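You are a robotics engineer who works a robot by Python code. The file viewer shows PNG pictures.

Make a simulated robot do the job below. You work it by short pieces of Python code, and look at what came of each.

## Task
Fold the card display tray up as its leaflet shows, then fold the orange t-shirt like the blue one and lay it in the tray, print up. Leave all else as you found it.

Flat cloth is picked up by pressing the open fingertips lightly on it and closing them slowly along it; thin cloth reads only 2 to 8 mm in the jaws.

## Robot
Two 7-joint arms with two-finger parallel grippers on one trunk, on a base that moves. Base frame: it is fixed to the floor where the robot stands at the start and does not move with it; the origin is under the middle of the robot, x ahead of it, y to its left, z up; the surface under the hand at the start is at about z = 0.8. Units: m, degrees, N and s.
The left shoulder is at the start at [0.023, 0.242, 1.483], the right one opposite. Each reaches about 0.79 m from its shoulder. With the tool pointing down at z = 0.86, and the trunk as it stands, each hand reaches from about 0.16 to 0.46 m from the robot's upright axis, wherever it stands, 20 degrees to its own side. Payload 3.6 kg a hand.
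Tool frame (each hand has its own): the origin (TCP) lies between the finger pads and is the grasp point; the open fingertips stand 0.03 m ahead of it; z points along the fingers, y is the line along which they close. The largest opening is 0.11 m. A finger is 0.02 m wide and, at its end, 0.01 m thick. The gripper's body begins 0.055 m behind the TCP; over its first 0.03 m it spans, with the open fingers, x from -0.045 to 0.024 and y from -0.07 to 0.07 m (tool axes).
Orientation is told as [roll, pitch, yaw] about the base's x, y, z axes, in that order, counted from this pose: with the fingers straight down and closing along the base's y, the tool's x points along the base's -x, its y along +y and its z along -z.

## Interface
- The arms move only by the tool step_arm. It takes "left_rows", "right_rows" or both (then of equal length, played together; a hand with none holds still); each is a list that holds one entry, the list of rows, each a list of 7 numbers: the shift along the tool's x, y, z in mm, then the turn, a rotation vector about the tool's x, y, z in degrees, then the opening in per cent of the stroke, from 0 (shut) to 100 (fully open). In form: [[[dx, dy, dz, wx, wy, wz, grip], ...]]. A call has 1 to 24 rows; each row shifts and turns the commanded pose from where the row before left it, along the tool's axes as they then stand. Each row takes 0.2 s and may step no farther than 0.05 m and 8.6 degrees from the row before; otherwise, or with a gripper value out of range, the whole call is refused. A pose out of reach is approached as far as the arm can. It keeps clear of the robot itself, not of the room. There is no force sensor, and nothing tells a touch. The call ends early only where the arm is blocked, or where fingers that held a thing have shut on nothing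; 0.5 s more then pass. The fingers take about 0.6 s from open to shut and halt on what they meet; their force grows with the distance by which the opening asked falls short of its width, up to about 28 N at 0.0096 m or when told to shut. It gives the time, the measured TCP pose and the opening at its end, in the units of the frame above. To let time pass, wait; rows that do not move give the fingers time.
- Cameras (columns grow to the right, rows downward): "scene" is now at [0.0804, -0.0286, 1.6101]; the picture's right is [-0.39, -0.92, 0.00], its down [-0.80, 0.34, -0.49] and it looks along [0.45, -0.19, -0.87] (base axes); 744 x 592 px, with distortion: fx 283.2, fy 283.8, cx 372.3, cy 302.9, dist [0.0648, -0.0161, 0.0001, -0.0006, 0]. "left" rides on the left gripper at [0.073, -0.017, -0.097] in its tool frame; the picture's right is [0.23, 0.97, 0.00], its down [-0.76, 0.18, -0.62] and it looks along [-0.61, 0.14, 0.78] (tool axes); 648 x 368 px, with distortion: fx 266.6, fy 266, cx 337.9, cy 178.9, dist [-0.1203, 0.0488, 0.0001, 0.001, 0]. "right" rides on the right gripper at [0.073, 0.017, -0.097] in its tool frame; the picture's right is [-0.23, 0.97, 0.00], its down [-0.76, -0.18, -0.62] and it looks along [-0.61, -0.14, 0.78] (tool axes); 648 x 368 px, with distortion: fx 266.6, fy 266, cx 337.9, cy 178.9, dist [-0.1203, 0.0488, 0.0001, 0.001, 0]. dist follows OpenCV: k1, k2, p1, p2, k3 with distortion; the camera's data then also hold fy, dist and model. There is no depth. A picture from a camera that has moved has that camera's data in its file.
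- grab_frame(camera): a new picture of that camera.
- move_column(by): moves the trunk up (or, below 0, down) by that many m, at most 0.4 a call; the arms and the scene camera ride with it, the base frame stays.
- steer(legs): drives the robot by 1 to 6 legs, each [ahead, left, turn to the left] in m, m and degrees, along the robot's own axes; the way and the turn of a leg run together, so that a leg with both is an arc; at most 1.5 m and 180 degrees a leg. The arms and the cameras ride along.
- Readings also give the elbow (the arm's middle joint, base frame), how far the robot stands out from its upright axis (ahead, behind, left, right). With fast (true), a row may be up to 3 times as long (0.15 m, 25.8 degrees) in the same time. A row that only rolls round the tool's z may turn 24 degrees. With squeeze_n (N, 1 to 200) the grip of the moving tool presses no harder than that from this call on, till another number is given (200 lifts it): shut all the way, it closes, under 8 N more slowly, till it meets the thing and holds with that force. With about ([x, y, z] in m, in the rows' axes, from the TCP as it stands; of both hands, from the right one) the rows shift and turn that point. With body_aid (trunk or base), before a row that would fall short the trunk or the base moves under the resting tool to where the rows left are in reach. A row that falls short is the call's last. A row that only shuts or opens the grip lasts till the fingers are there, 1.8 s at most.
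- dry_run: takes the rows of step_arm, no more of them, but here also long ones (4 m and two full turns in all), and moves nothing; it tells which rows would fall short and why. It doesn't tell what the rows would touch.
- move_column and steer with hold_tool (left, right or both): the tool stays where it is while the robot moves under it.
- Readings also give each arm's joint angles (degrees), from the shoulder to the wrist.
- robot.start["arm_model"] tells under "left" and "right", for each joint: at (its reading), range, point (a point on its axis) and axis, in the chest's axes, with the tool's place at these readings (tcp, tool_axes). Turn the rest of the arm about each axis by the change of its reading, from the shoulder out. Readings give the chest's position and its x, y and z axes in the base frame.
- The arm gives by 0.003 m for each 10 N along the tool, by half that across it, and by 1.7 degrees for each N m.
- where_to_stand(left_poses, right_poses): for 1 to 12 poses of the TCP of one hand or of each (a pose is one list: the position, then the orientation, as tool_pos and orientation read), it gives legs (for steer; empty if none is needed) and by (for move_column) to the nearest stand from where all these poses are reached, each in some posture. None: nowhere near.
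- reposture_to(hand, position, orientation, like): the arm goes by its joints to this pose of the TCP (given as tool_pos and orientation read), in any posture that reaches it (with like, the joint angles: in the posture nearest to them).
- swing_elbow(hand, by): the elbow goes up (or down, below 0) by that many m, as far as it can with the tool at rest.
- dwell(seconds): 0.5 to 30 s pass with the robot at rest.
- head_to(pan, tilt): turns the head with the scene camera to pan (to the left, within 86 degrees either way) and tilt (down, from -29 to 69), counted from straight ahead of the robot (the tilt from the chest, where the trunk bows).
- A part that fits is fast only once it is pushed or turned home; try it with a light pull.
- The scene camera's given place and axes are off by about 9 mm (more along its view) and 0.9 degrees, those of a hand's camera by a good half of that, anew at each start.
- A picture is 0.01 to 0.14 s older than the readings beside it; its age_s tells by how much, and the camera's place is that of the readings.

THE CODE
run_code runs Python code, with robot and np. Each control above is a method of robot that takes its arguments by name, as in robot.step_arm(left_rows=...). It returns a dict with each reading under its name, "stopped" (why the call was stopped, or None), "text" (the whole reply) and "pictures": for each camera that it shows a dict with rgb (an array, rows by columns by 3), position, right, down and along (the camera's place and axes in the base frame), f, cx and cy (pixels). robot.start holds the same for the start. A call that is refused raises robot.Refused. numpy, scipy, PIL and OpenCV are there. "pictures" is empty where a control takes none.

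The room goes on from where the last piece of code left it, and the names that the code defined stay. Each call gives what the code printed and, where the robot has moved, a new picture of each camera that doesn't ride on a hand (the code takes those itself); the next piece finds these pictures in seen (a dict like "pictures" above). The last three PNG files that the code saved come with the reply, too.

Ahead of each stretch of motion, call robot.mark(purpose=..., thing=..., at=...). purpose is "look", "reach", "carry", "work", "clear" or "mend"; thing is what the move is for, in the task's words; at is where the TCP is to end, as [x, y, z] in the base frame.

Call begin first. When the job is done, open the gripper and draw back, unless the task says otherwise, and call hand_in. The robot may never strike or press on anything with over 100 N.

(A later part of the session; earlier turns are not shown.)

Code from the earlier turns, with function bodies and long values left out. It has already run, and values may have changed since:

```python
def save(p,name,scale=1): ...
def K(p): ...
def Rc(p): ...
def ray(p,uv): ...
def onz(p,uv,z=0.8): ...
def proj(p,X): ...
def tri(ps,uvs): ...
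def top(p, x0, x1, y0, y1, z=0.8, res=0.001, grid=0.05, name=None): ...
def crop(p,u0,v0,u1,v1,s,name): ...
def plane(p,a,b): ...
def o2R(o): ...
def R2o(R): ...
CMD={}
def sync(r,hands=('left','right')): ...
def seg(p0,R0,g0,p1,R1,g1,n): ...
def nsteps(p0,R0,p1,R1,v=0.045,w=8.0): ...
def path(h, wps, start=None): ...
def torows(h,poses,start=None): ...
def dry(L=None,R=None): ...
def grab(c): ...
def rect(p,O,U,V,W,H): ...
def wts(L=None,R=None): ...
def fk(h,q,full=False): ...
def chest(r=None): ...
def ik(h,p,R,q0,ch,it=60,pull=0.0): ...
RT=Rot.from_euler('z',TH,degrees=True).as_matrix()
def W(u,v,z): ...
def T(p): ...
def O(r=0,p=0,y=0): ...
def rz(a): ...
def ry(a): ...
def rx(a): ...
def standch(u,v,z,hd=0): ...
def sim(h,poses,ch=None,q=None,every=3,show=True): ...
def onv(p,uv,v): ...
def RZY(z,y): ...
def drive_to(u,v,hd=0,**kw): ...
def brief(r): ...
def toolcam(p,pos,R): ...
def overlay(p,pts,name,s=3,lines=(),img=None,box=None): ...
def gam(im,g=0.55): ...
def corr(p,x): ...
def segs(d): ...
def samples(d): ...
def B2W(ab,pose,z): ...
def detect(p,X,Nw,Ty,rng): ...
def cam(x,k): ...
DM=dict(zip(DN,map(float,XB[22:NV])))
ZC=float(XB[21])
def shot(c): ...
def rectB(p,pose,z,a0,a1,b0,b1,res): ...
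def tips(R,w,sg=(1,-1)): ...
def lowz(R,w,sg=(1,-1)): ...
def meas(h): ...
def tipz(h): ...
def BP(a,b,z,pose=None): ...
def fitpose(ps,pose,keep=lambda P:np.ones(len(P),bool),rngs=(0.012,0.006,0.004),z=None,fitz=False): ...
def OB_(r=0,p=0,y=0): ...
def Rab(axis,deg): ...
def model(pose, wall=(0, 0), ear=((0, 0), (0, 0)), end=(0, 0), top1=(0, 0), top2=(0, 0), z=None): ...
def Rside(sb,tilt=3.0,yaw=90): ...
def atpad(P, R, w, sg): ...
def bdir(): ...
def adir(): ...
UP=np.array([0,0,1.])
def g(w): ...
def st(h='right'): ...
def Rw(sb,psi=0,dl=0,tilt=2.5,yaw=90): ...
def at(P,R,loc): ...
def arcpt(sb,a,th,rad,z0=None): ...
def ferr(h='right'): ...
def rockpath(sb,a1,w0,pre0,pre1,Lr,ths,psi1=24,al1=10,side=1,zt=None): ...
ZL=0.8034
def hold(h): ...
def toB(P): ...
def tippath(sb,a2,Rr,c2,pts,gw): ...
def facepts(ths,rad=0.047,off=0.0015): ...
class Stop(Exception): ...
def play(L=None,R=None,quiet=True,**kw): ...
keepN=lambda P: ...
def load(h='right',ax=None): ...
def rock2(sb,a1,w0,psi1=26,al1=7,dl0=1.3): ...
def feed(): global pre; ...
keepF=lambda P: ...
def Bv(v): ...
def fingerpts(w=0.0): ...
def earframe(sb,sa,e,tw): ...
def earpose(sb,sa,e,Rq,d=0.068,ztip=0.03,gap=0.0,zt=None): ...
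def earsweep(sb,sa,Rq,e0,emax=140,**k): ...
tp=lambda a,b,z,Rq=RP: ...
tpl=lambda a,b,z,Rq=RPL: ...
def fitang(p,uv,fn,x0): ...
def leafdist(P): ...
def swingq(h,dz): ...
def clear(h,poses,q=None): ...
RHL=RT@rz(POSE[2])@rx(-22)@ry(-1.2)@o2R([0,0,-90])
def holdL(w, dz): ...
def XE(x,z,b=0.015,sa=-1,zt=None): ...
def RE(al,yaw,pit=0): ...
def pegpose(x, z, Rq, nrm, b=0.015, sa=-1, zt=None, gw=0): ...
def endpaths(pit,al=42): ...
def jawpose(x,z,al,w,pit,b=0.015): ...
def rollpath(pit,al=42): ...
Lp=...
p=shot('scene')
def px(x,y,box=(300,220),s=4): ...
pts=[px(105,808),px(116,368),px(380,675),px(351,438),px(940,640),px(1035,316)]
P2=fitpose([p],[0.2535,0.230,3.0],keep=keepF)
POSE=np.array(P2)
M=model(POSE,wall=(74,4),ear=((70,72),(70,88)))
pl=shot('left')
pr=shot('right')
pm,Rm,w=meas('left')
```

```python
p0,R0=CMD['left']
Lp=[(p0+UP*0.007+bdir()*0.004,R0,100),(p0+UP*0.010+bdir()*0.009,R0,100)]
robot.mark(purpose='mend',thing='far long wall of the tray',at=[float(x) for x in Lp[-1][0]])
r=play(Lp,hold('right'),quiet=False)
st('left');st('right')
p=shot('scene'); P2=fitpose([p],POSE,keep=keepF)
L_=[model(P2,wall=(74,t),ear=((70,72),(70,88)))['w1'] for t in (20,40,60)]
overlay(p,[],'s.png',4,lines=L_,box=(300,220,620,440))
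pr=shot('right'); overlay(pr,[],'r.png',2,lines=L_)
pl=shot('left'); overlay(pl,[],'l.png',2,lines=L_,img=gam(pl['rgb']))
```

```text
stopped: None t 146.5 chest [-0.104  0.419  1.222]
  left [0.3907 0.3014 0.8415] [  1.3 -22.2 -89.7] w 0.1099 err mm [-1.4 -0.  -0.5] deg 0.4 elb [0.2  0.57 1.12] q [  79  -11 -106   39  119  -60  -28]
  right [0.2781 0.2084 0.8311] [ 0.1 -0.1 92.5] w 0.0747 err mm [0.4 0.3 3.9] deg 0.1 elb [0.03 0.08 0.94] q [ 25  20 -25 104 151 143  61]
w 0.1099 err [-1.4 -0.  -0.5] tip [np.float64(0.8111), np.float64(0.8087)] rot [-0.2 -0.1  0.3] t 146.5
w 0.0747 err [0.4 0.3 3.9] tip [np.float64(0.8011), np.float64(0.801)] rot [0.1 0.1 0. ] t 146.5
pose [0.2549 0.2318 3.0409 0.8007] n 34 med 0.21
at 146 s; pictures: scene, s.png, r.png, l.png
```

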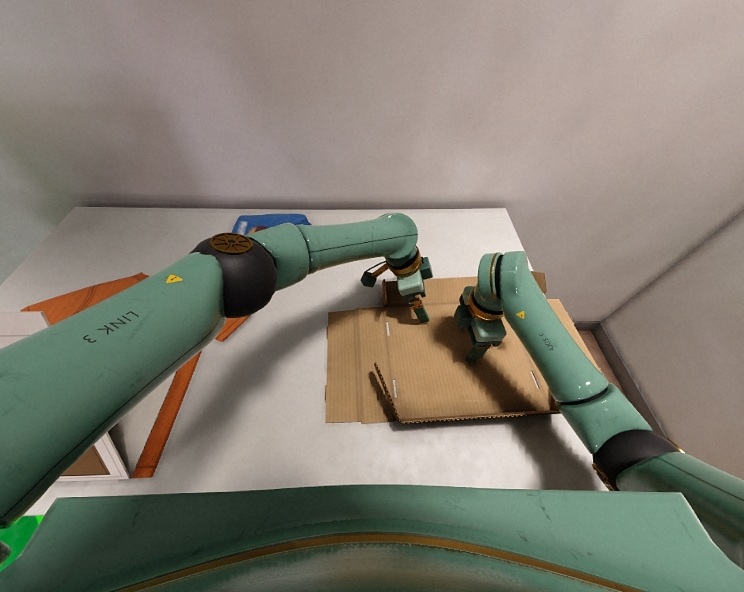

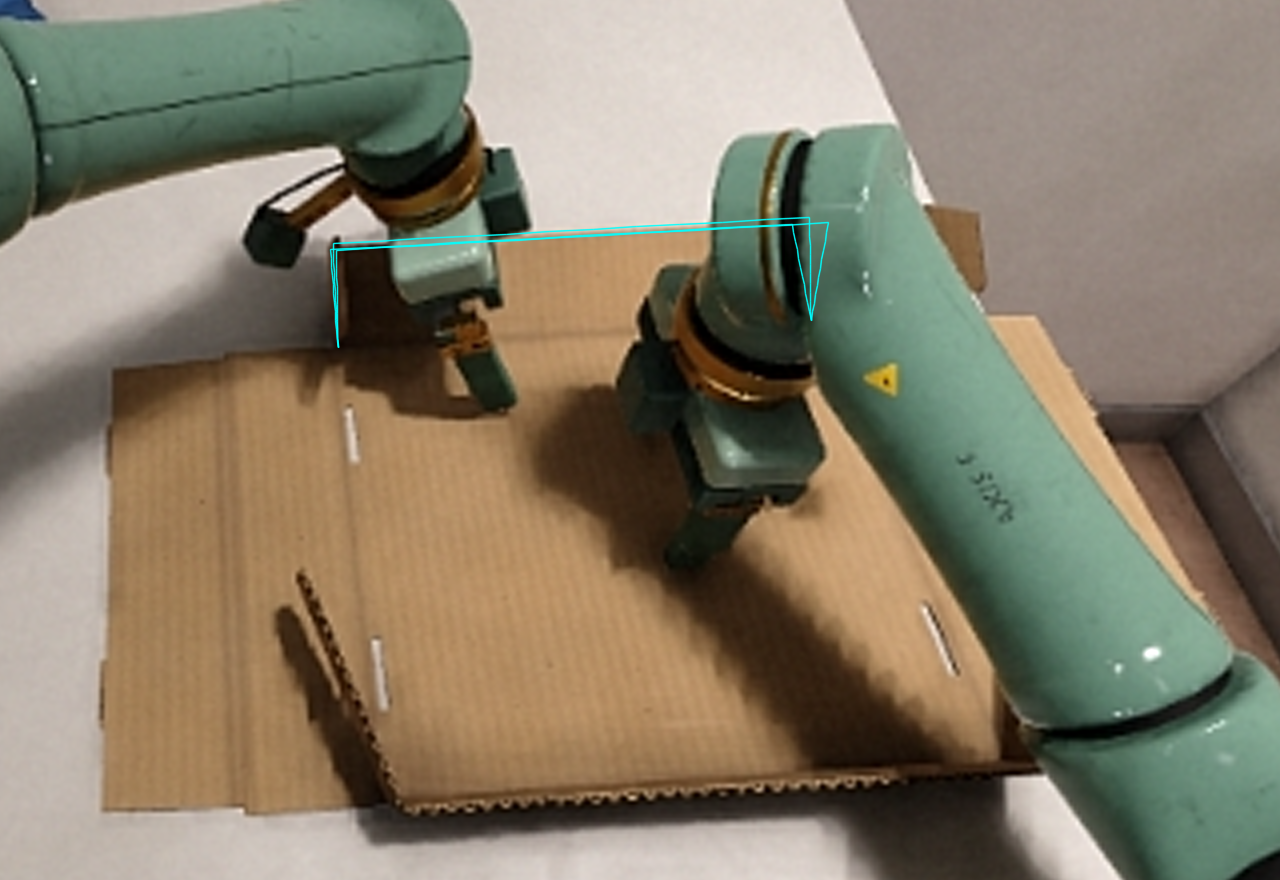

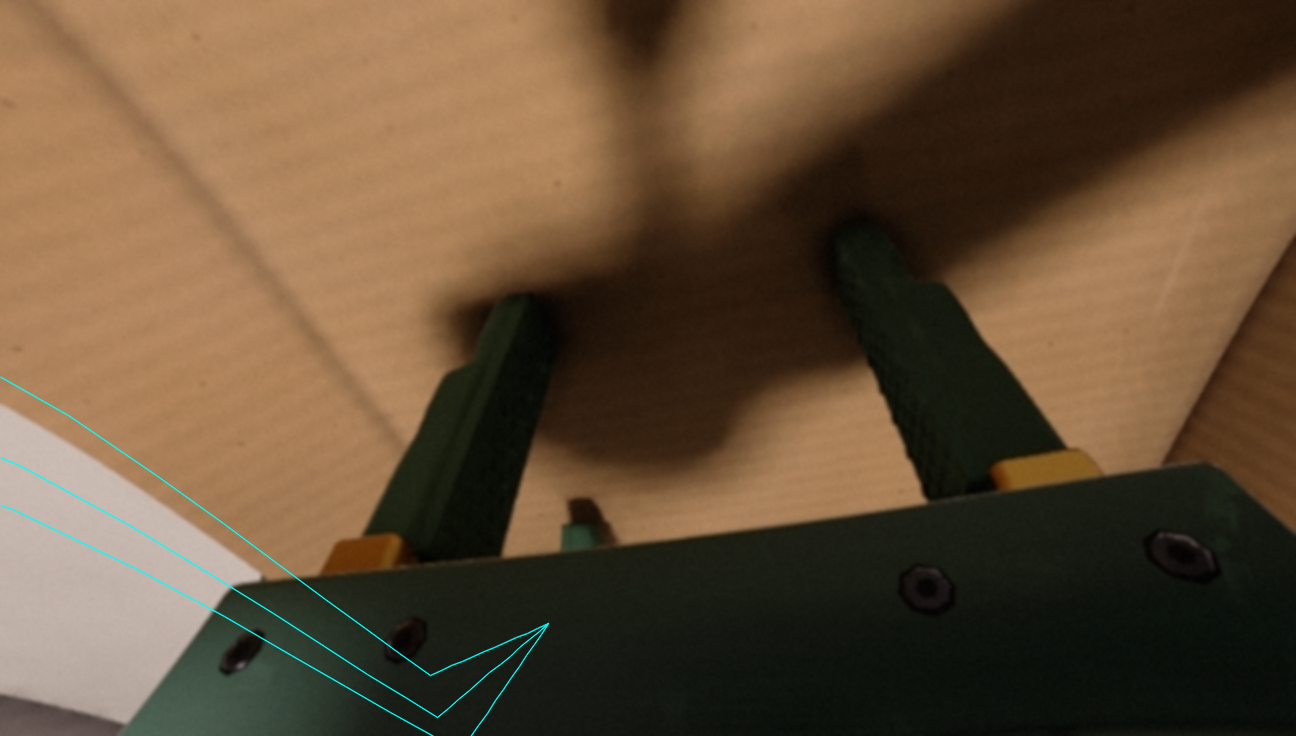

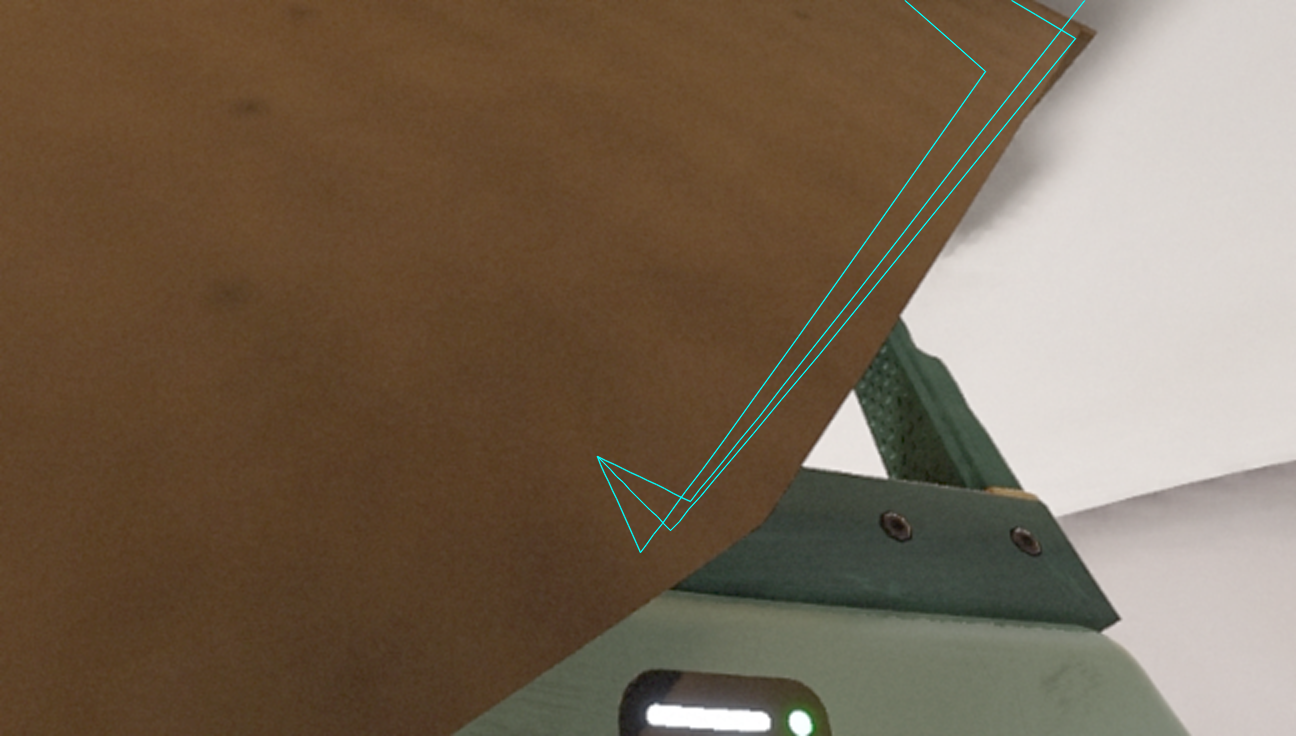

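```python
POSE=np.array(P2)
RHL=RT@rz(POSE[2]-0.05)@RT.T@RHL
aL=0.062; bN=0.0475
def holdL(w,dz,b=None):
    c=np.array([0.01,-w/2,0.03]); return (at(BP(aL,bN if b is None else b,ZL+dz),RHL,c),RHL,g(w))
def padL(b,z): return (at(BP(aL,b,ZL+z),RHL,[0.01,0.055,0.03]),RHL,100)
print(np.round(toB(CMD['left'][0]+CMD['left'][1]@np.array([0.01,0.055,0.03])),4))
Lp=[padL(b_,z_) for b_,z_ in ((0.1865,0.012),(0.178,0.021),(0.169,0.029),(0.158,0.034),(0.146,0.036),(0.136,0.034),(0.1315,0.028),(0.131,0.016),(0.131,0.007))]
Lp+=[holdL(0.11,0.002,0.022),holdL(0.11,0.001,0.034),holdL(0.11,0.0008,0.044),holdL(0.11,0.0005),holdL(0.11,-0.004)]
for q in Lp[-6:]: print(np.round(toB(q[0]+q[1]@np.array([0.01,0.055,0.03])),4),np.round(toB(q[0]+q[1]@np.array([0.01,-0.055,0.03])),4))
r=dry(Lp,None)
if 'every row' in r['text']:
    robot.mark(purpose='mend',thing='far long wall of the tray',at=[float(x) for x in Lp[-1][0]])
    r=play(Lp,hold('right'),quiet=False)
    st('left');st('right')
    p=shot('scene'); P2=fitpose([p],POSE,keep=keepF)
    L_=[model(P2,wall=(74,t),ear=((70,72),(70,88)))[k] for t in (64,) for k in ('w1','e10','e11','e00','e01')]
    overlay(p,[],'s.png',4,lines=L_,box=(300,220,620,440))
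    pr=shot('right'); overlay(pr,[],'r.png',2,lines=L_)
    pl=shot('left'); overlay(pl,[],'l.png',2,lines=L_,img=gam(pl['rgb']))
```

```text
[0.0579 0.1961 0.8115]
[0.062  0.131  0.8104] [0.0611 0.021  0.8083]
[0.0629 0.132  0.8075] [0.062  0.022  0.8054]
[0.0629 0.144  0.8065] [0.062  0.034  0.8044]
[0.0629 0.154  0.8063] [0.062  0.044  0.8042]
[0.0629 0.1575 0.806 ] [0.062  0.0475 0.8039]
[0.0629 0.1575 0.8015] [0.062  0.0475 0.7994]
every row is in reach
stopped: None t 149.7 chest [-0.104  0.42   1.222]
  left [0.3515 0.3022 0.8353] [  0.7 -22.2 -86.9] w 0.11 err mm [-1.7  0.7  3.3] deg 0.5 elb [0.21 0.6  1.13] q [  82   -6 -111   57  112  -52  -13]
  right [0.2783 0.2084 0.8311] [ 0.1 -0.1 92.5] w 0.0747 err mm [0.6 0.3 3.9] deg 0.1 elb [0.03 0.08 0.94] q [ 25  20 -25 104 150 143  61]
w 0.11 err [-1.7  0.7  3.3] tip [np.float64(0.8044), np.float64(0.803)] rot [-0.2  0.5 -0.1] t 149.7
w 0.0747 err [0.6 0.3 3.9] tip [np.float64(0.8011), np.float64(0.801)] rot [0.1 0.1 0. ] t 149.7
pose [0.255  0.2316 3.0071 0.8007] n 32 med 0.2
at 150 s; pictures: scene, s.png, r.png, l.png
```

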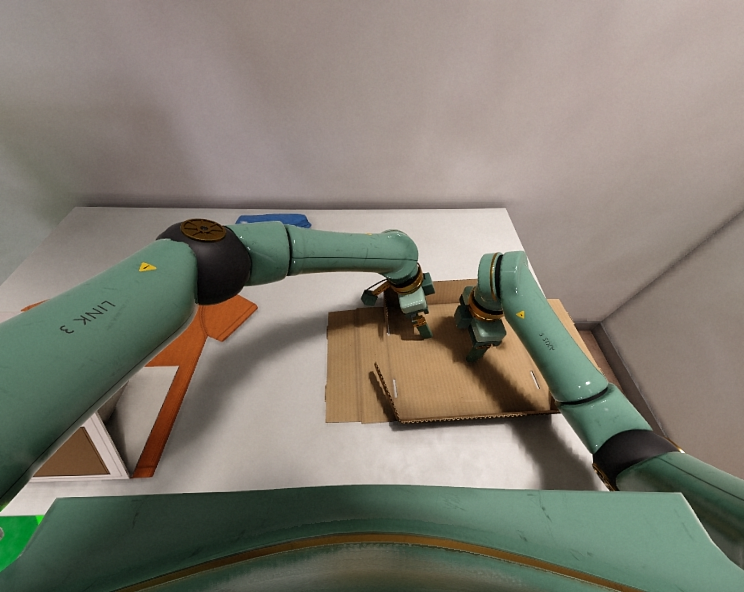

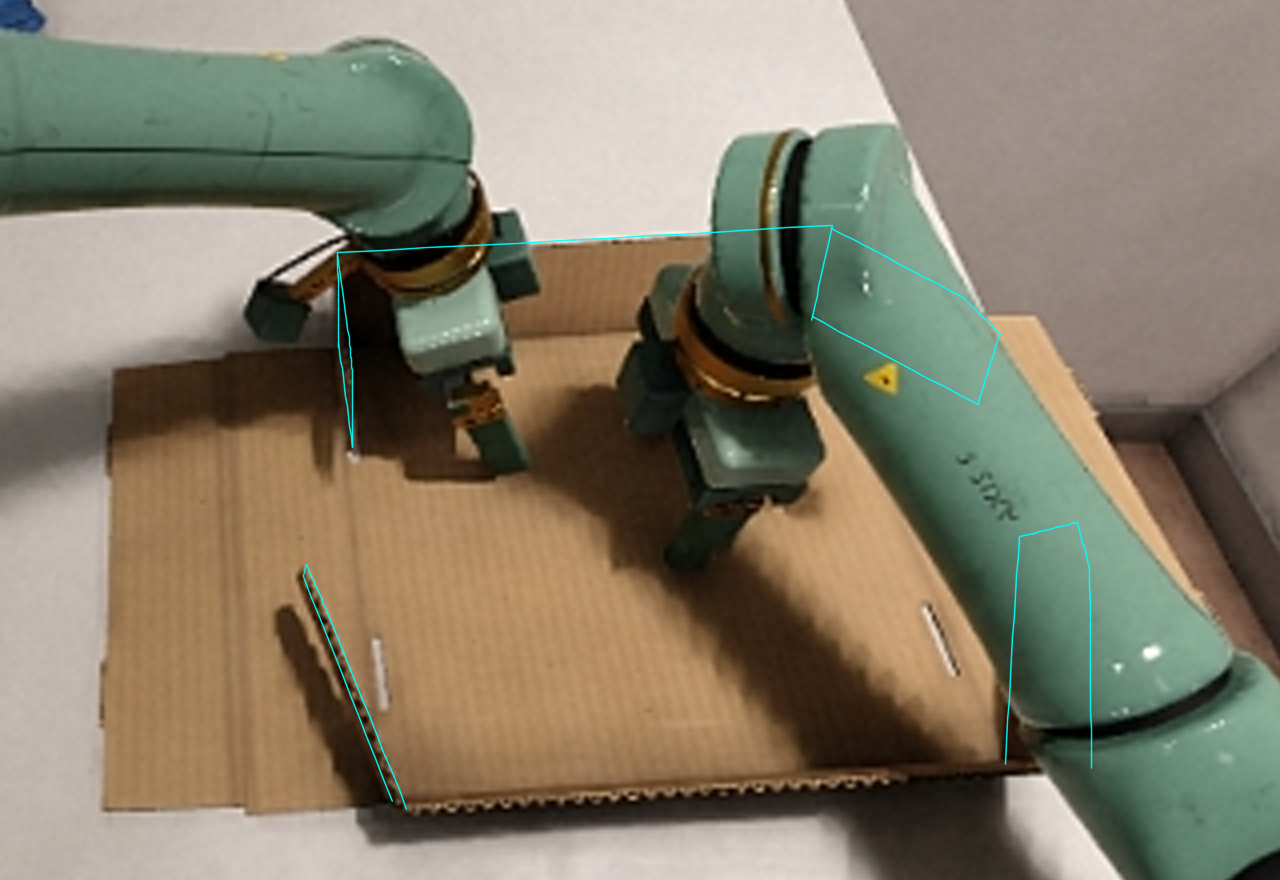

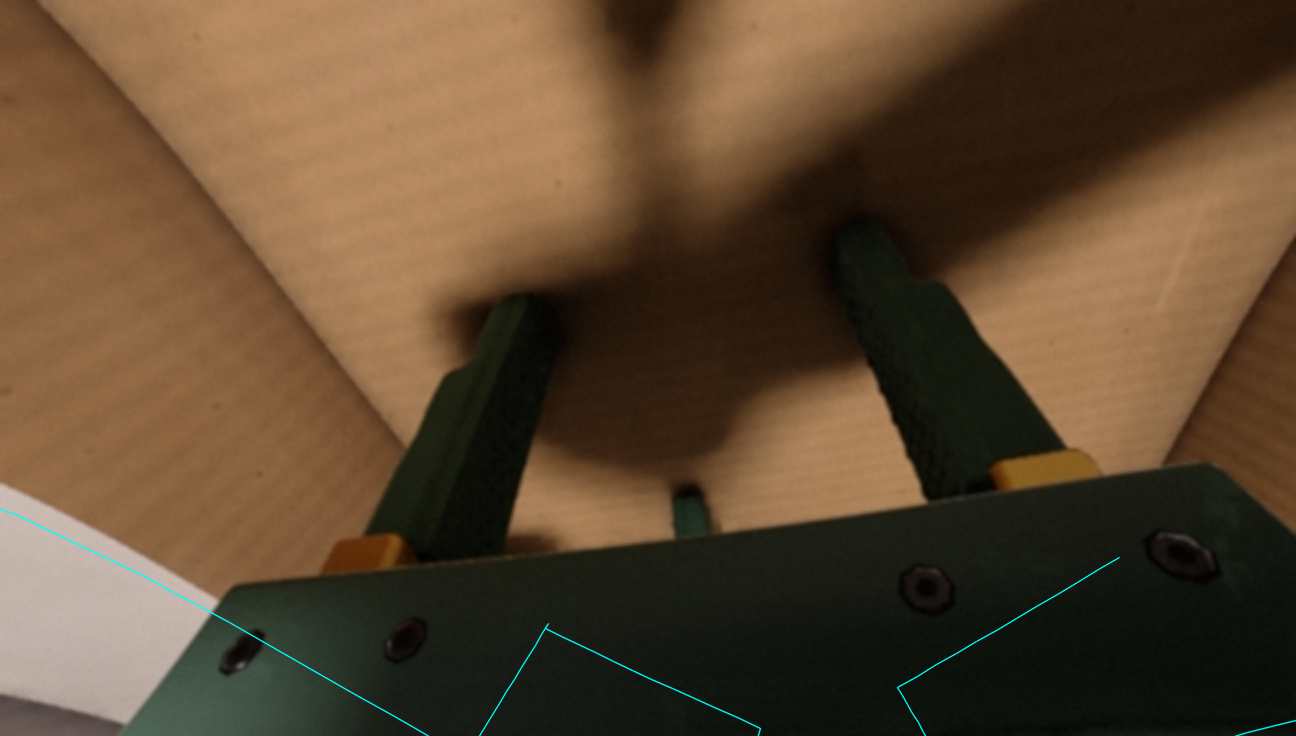

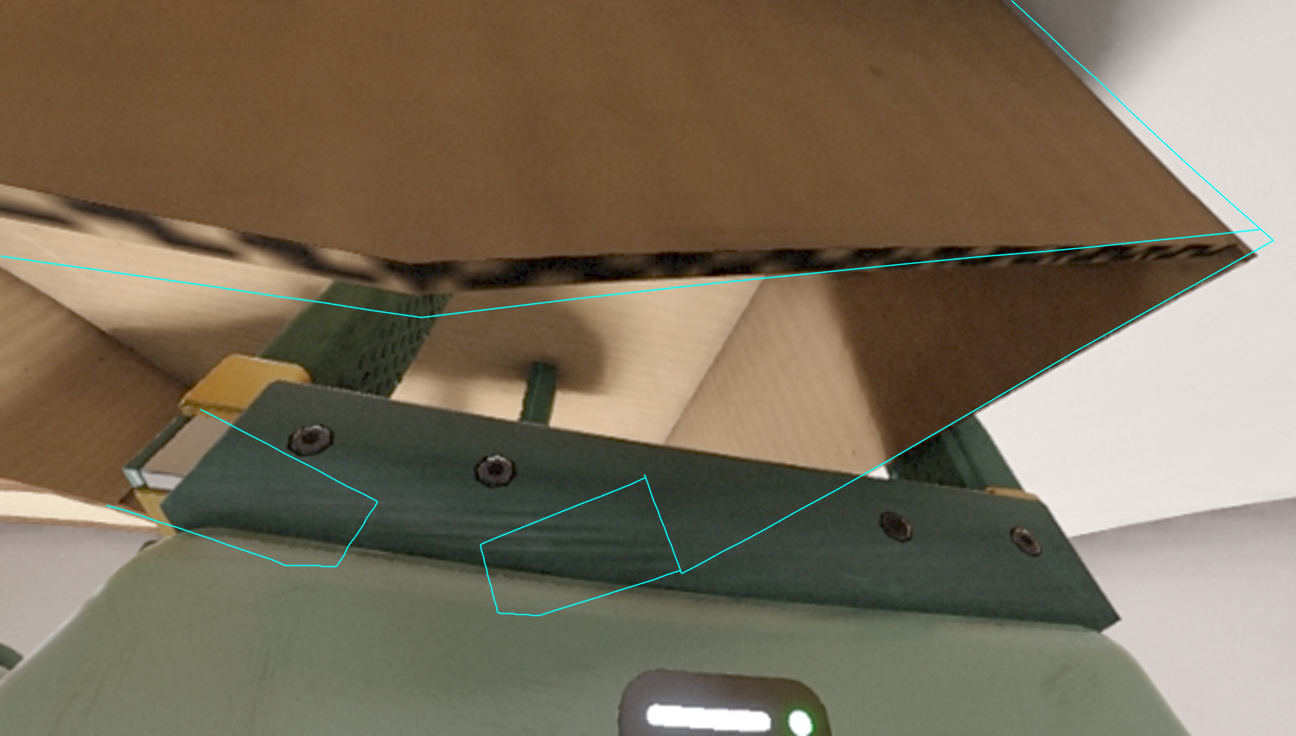

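```python
POSE=np.array(P2)
print('wall base',[np.round(T(onz(p,q,0.0)),2) for q in ([597,330],[660,440])])
def endpaths(pit,al=42):
    Rq=RE(al,90,pit); nn_=(0.7,0.7)
    ap=[(CMD['right'][0]+UP*0.045,None,50,1),(BP(-0.06,0.005,0.93),RE(0,90,pit*0.6),20,2),(BP(-0.21,0.01,0.93),RE(10,90,pit),0,3),pegpose(-0.150,0.045,RE(32,90,pit),nn_)+(2,),pegpose(-0.146,0.004,Rq,nn_)+(1,),pegpose(-0.133,-0.015,Rq,nn_)+(1,),pegpose(-0.119,-0.021,Rq,nn_)+(1,)]
    s1=[pegpose(x_,z_,Rq,nn_) for x_,z_ in ((-0.116,-0.005),(-0.110,0.014),(-0.099,0.033),(-0.083,0.048),(-0.064,0.055),(-0.046,0.054))]
    for t in np.arange(1,12)/11:
        th=np.radians(53+37*t); s1.append(pegpose(-0.056*np.cos(th)-0.0015,0.056*np.sin(th)-0.002*t+0.006*(1-t),RE(al,90+90*t,pit),(np.sin(th),np.cos(th)+0.05)))
    return ap,s1
for pit in (5,10,15):
    ap,s1=endpaths(pit); A_=path('right',ap); RP=rollpath(pit)
    print('pit',pit,len(A_),len(s1),len(RP)); dry(None,A_+s1+RP)
pit=10; ap,s1=endpaths(pit); A_=path('right',ap); RP=rollpath(pit)
q,w_=sim('right',A_+s1+RP,every=3)
```

```text
wall base [array([[ 0.76, -0.81,  0.  ]]), array([[ 0.22, -0.81,  0.  ]])]
pit 5 14 17 12
right hand would fall short: row 19 (row 19: joint 5, 6 at its end (1 is at the shoulder); short by 0.015 m and 0.0 degrees; another posture of the arm reaches the last pose; with body_aid the robot looks for a place from which the rows are in reach)
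pit 10 14 17 12
every row is in reach
pit 15 14 17 12
every row is in reach
0 [0.278 0.208 0.872] q [ 30  25 -29 108 151 153  60] err 0.0000 elb [0.05 0.06 0.96] wr [0.28 0.21 1.06]
3 [0.266 0.135 0.93 ] q [ 24  34 -13 120 155 157  51] err 0.0000 elb [0.02 0.01 0.98] wr [0.24 0.13 1.12]
6 [0.276 0.022 0.93 ] q [ 19  30  13 109 156 156  24] err 0.0000 elb [-0.    0.01  0.97] wr [ 0.24 -0.01  1.11]
9 [ 0.282 -0.086  0.86 ] q [ 32  28  36  65 154 153  -8] err 0.0000 elb [0.05 0.01 0.99] wr [ 0.25 -0.19  1.02]
12 [ 0.281 -0.072  0.796] q [ 41  25  51  41 145 141 -14] err 0.0000 elb [0.08 0.02 1.01] wr [ 0.25 -0.2   0.93]
15 [ 0.28  -0.049  0.825] q [ 34  22  44  58 146 157 -15] err 0.0000 elb [0.06 0.04 0.98] wr [ 0.25 -0.18  0.96]
18 [ 0.277 -0.003  0.866] q [ 25  22  33  77 158 163  -3] err 0.0000 elb [0.02 0.05 0.96] wr [ 0.25 -0.13  1.  ]
21 [0.275 0.029 0.863] q [ 23  18  32  84 159 162 -14] err 0.0000 elb [0.02 0.07 0.95] wr [ 0.25 -0.1   1.  ]
24 [0.275 0.036 0.864] q [ 22  17  31  85 160 162 -38] err 0.0000 elb [0.01 0.07 0.94] wr [ 0.25 -0.09  1.  ]
27 [0.275 0.046 0.866] q [ 22  16  31  87 160 162 -61] err 0.0000 elb [0.01 0.07 0.94] wr [ 0.25 -0.08  1.  ]
30 [0.274 0.057 0.867] q [ 21  15  30  89 160 162 -84] err 0.0000 elb [0.01 0.08 0.94] wr [ 0.25 -0.07  1.01]
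33 [0.273 0.07  0.893] q [ 20  17  27  95 163 164 -79] err 0.0001 elb [0.01 0.07 0.94] wr [ 0.25 -0.06  1.03]
36 [0.272 0.086 0.889] q [ 18  15  21 105 156 158 -72] err 0.0000 elb [-0.    0.09  0.93] wr [ 0.24 -0.    1.05]
39 [0.272 0.098 0.88 ] q [ 15  17   7 114 145 150 -60] err 0.0000 elb [-0.02  0.08  0.93] wr [0.24 0.07 1.07]
42 [0.272 0.101 0.853] q [ 13  13   5 113 139 142 -58] err 0.0000 elb [-0.03  0.11  0.92] wr [0.24 0.1  1.04]
at 150 s; pictures: scene
```

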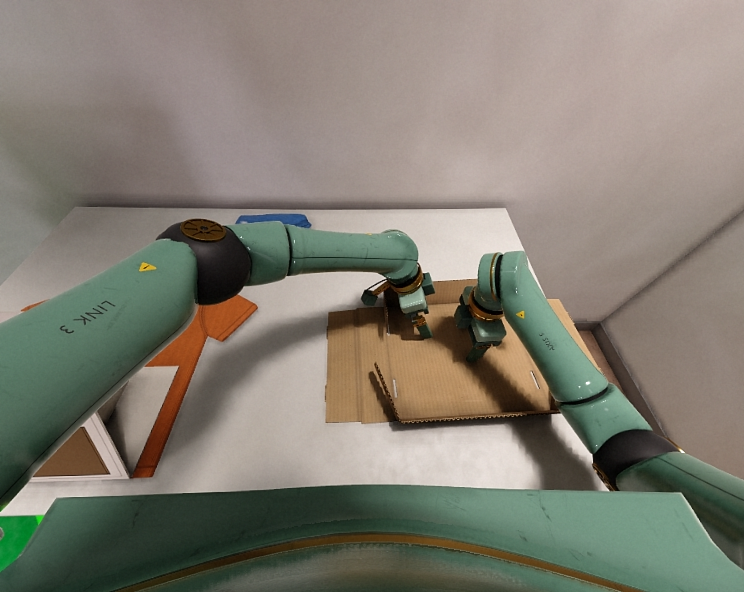

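```python
pit=12; ap,s1=endpaths(pit); A_=path('right',ap); RP=rollpath(pit)
k=len(A_)-3
robot.mark(purpose='reach',thing='right end flap of the tray',at=[float(x) for x in A_[-1][0]])
r=play(hold('left'),A_[:k],quiet=False)
st('left');st('right')
p=shot('scene'); P2=fitpose([p],POSE,keep=keepF)
M=model(P2,wall=(74,65),ear=((70,72),(70,88)))
overlay(p,[],'s.png',4,lines=list(M.values()),box=(400,220,720,450))
pr=shot('right'); overlay(pr,[],'r.png',2,lines=list(M.values()),img=gam(pr['rgb']))
```

```text
stopped: None t 152.2 chest [-0.104  0.419  1.223]
  left [0.3518 0.3022 0.835 ] [  0.3 -22.3 -86.7] w 0.11 err mm [-1.5  0.8  3. ] deg 0.9 elb [0.21 0.6  1.13] q [  82   -6 -111   56  112  -53  -13]
  right [ 0.2808 -0.0859  0.8367] [-12.3 -37.1  93.3] w 0.0 err mm [ 0.4 -0.6 -0.3] deg 0.3 elb [0.06 0.02 0.99] q [ 35  26  43  57 151 150 -12]
w 0.11 err [-1.5  0.8  3. ] tip [np.float64(0.8037), np.float64(0.8031)] rot [-0.3  0.8 -0.1] t 152.2
w 0.0 err [ 0.4 -0.6 -0.3] tip [np.float64(0.8061), np.float64(0.8073)] rot [ 0.1 -0.2  0.1] t 152.2
pose [0.2549 0.232  3.0683 0.8007] n 41 med 0.19
at 152 s; pictures: scene, s.png, r.png
```

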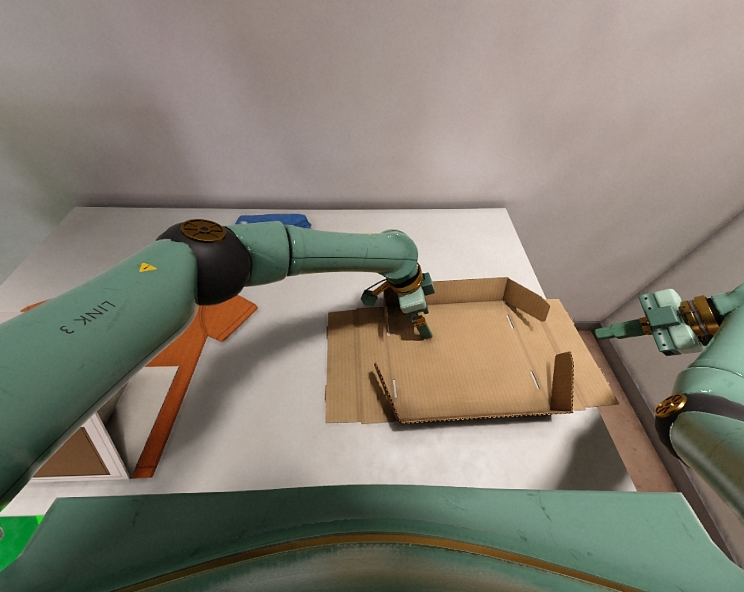

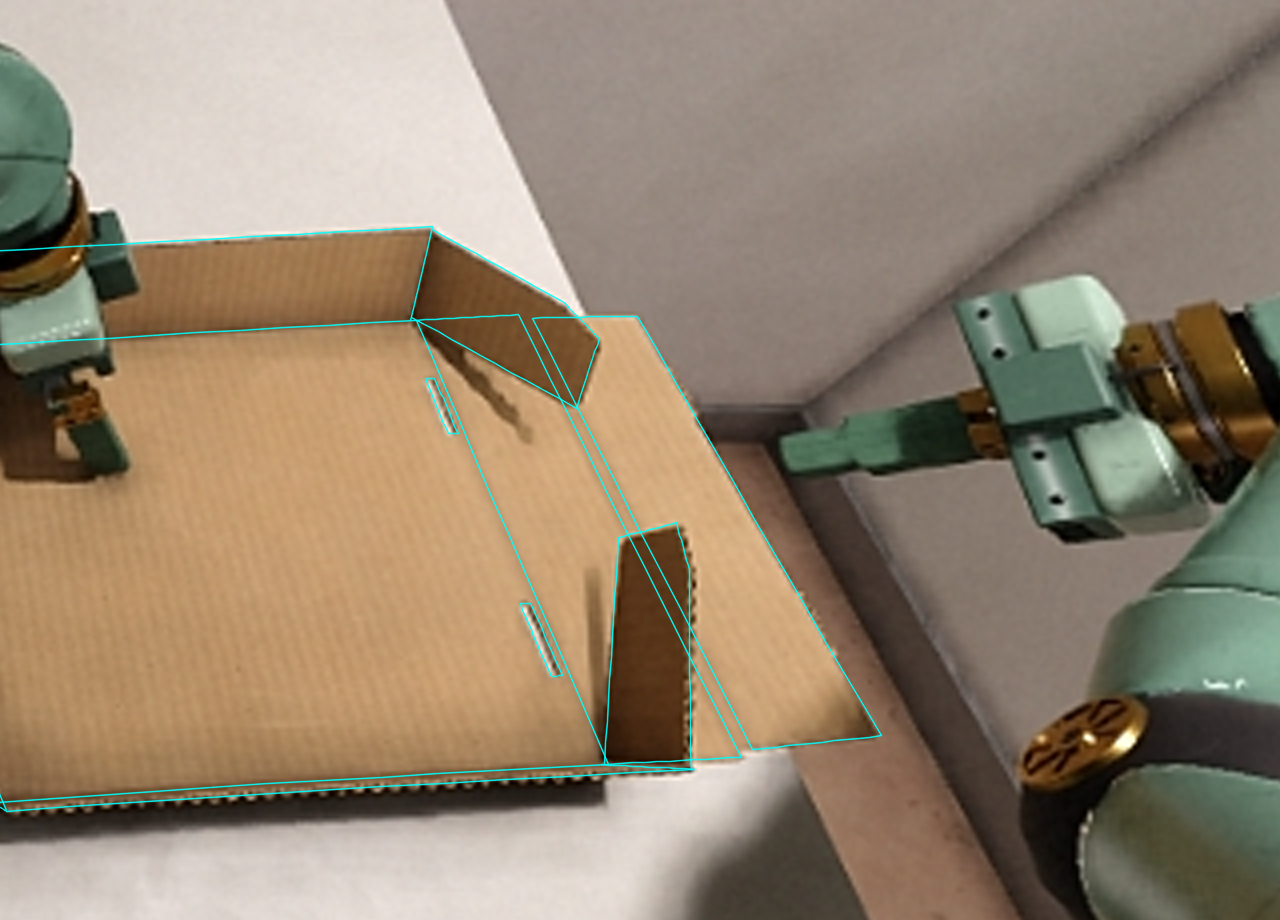

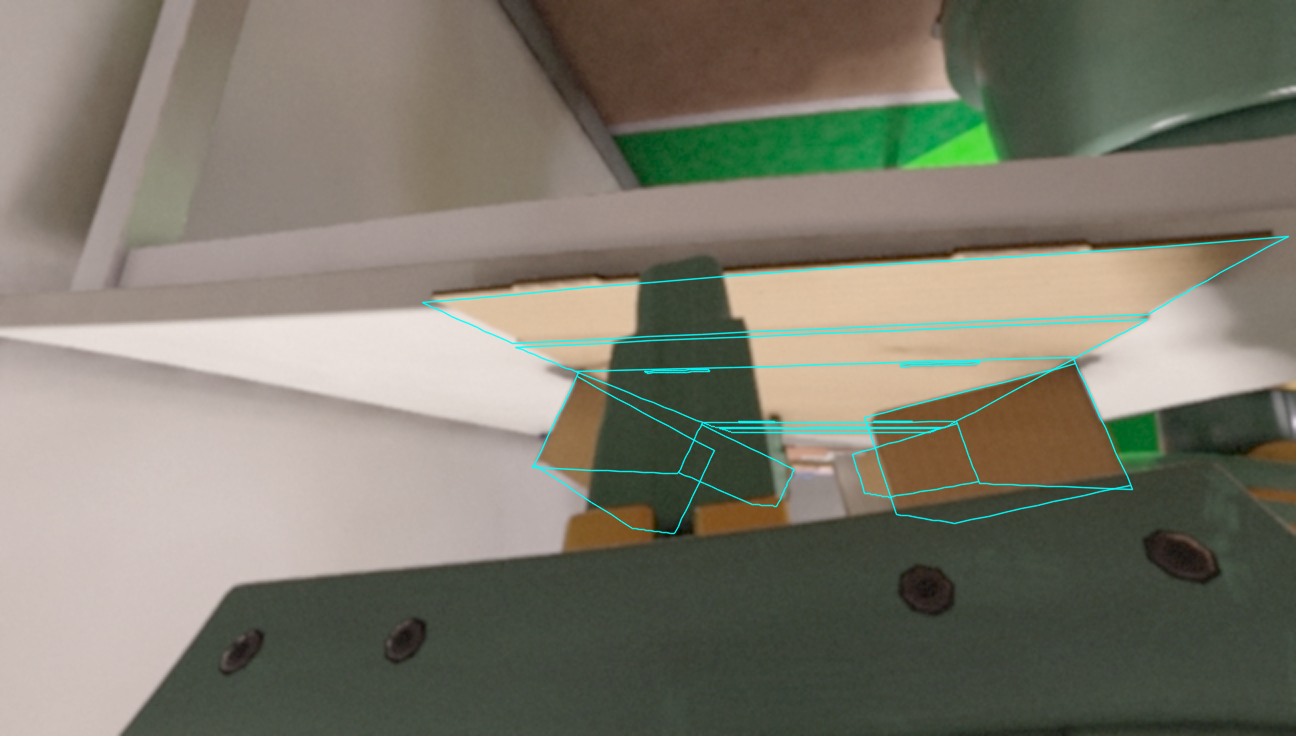

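```python
POSE=np.array(P2); ap,s1=endpaths(pit); RP=rollpath(pit)
Rp=path('right',ap[-3:])+s1[:7]
robot.mark(purpose='work',thing='right end wall of the tray (fold up)',at=[float(x) for x in Rp[-1][0]])
hl=[(CMD['left'][0]-UP*0.001,CMD['left'][1],100)]
r=play(hl,Rp,quiet=False)
st('left');st('right')
def look(endR=0,t1=0,t2=0,wall=(74,65),ear=((70,72),(70,88)),endL=0,t1L=0,t2L=0,box=(400,220,720,450),fit=True,cams=('right',),keep=None):
    global p,pr,pl,P2
    p=shot('scene')
    P2=fitpose([p],POSE,keep=keep or (lambda P:(np.abs(P[:,1])<0.126)&(P[:,0]>-0.146))) if fit else POSE
    M=model(P2,wall=wall,ear=ear,end=(endR,endL),top1=(t1,t1L),top2=(t2,t2L))
    overlay(p,[],'s.png',4,lines=list(M.values()),box=box)
    if 'right' in cams: pr=shot('right'); overlay(pr,[],'r.png',2,lines=list(M.values()),img=gam(pr['rgb']))
    if 'left' in cams: pl=shot('left'); overlay(pl,[],'l.png',2,lines=list(M.values()),img=gam(pl['rgb']))
print(samples(DM)[0][:5])
look(56,0,0,fit=False)
```

```text
stopped: None t 154.6 chest [-0.104  0.419  1.222]
  left [0.3519 0.3028 0.8346] [  0.2 -22.1 -86.9] w 0.11 err mm [-1.3  1.3  3.6] deg 1.0 elb [0.21 0.6  1.13] q [  82   -6 -111   56  112  -53  -13]
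  right [0.2749 0.0279 0.8613] [-18.9 -39.7 103.4] w 0.0 err mm [ 0.2 -0.2 -0.4] deg 0.2 elb [0.02 0.08 0.94] q [ 23  16  35  85 156 163  -8]
w 0.11 err [-1.3  1.3  3.6] tip [np.float64(0.8032), np.float64(0.8028)] rot [-0.1  0.9 -0.3] t 154.6
w 0.0 err [ 0.2 -0.2 -0.4] tip [np.float64(0.8313), np.float64(0.8331)] rot [-0.1 -0.1 -0.1] t 154.6
[[-0.1425894   0.19080161]
 [-0.12065257  0.19080161]
 [-0.09871574  0.19080161]
 [-0.07677891  0.19080161]
 [-0.05484208  0.19080161]]
at 155 s; pictures: scene, s.png, r.png
```

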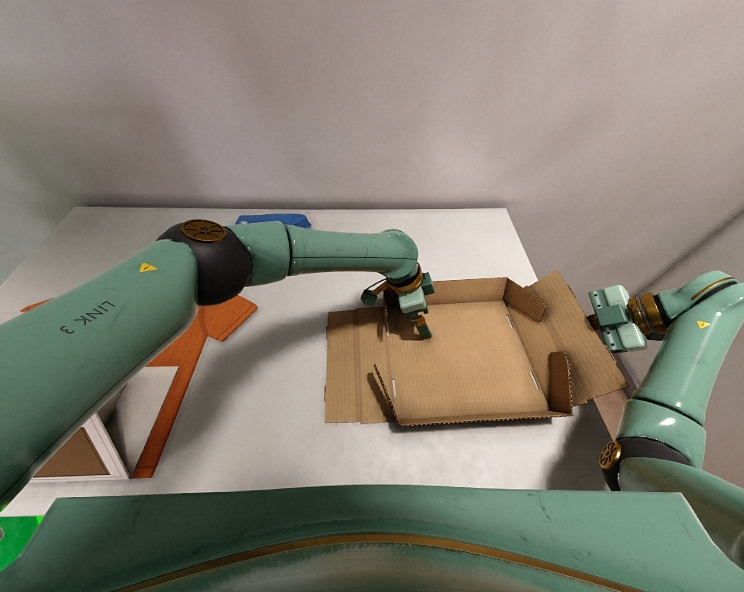

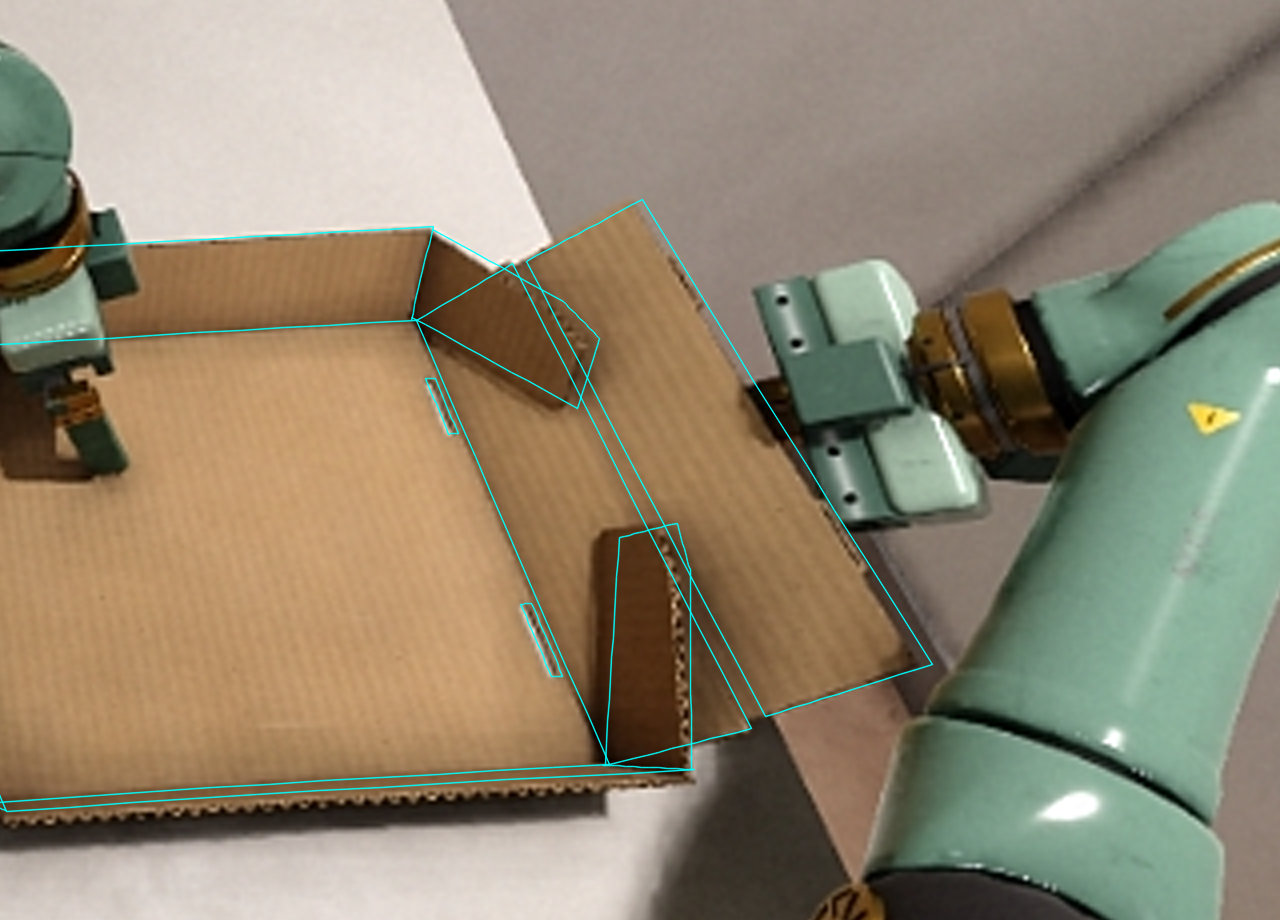

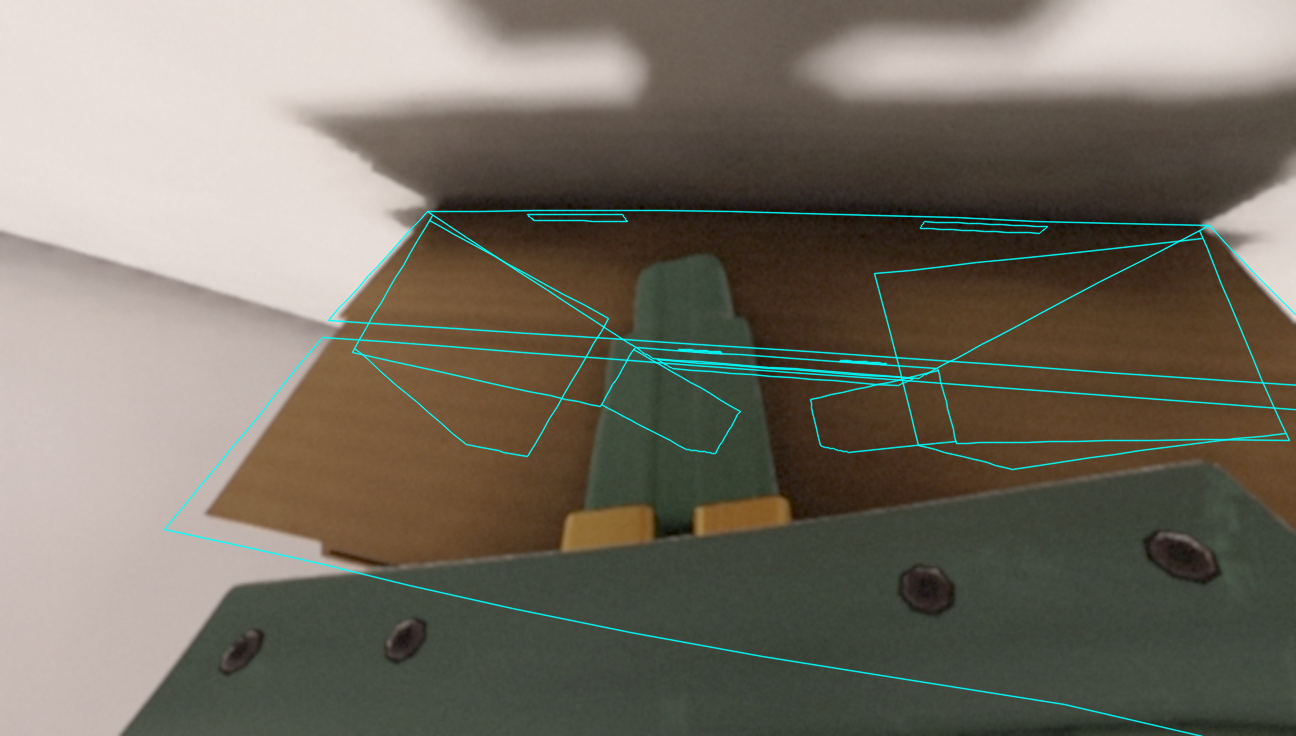

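```python
Rp=s1[7:]
robot.mark(purpose='work',thing='right end wall of the tray (fold up)',at=[float(x) for x in Rp[-1][0]])
r=play(hold('left'),Rp,quiet=False)
st('left');st('right')
look(90,0,0,wall=(72,65),ear=((90,72),(90,88)),fit=True)
```

```text
stopped: None t 157.0 chest [-0.104  0.419  1.222]
  left [0.3509 0.3024 0.8346] [  0.  -22.  -87.1] w 0.11 err mm [-2.4  0.9  3.6] deg 1.3 elb [0.21 0.6  1.13] q [  82   -6 -111   56  113  -53  -14]
  right [0.274  0.0578 0.8685] [-42.8   9.1 174.7] w 0.0 err mm [1.  0.3 0.9] deg 0.4 elb [0.   0.08 0.94] q [ 20  15  31  91 165 157 -79]
w 0.11 err [-2.4  0.9  3.6] tip [np.float64(0.803), np.float64(0.803)] rot [-0.1  1.1 -0.6] t 157.0
w 0.0 err [1.  0.3 0.9] tip [np.float64(0.8405), np.float64(0.8452)] rot [ 0.1 -0.2 -0.2] t 157.0
pose [0.2521 0.2333 1.8653 0.8007] n 26 med 0.26
at 157 s; pictures: scene, s.png, r.png
```

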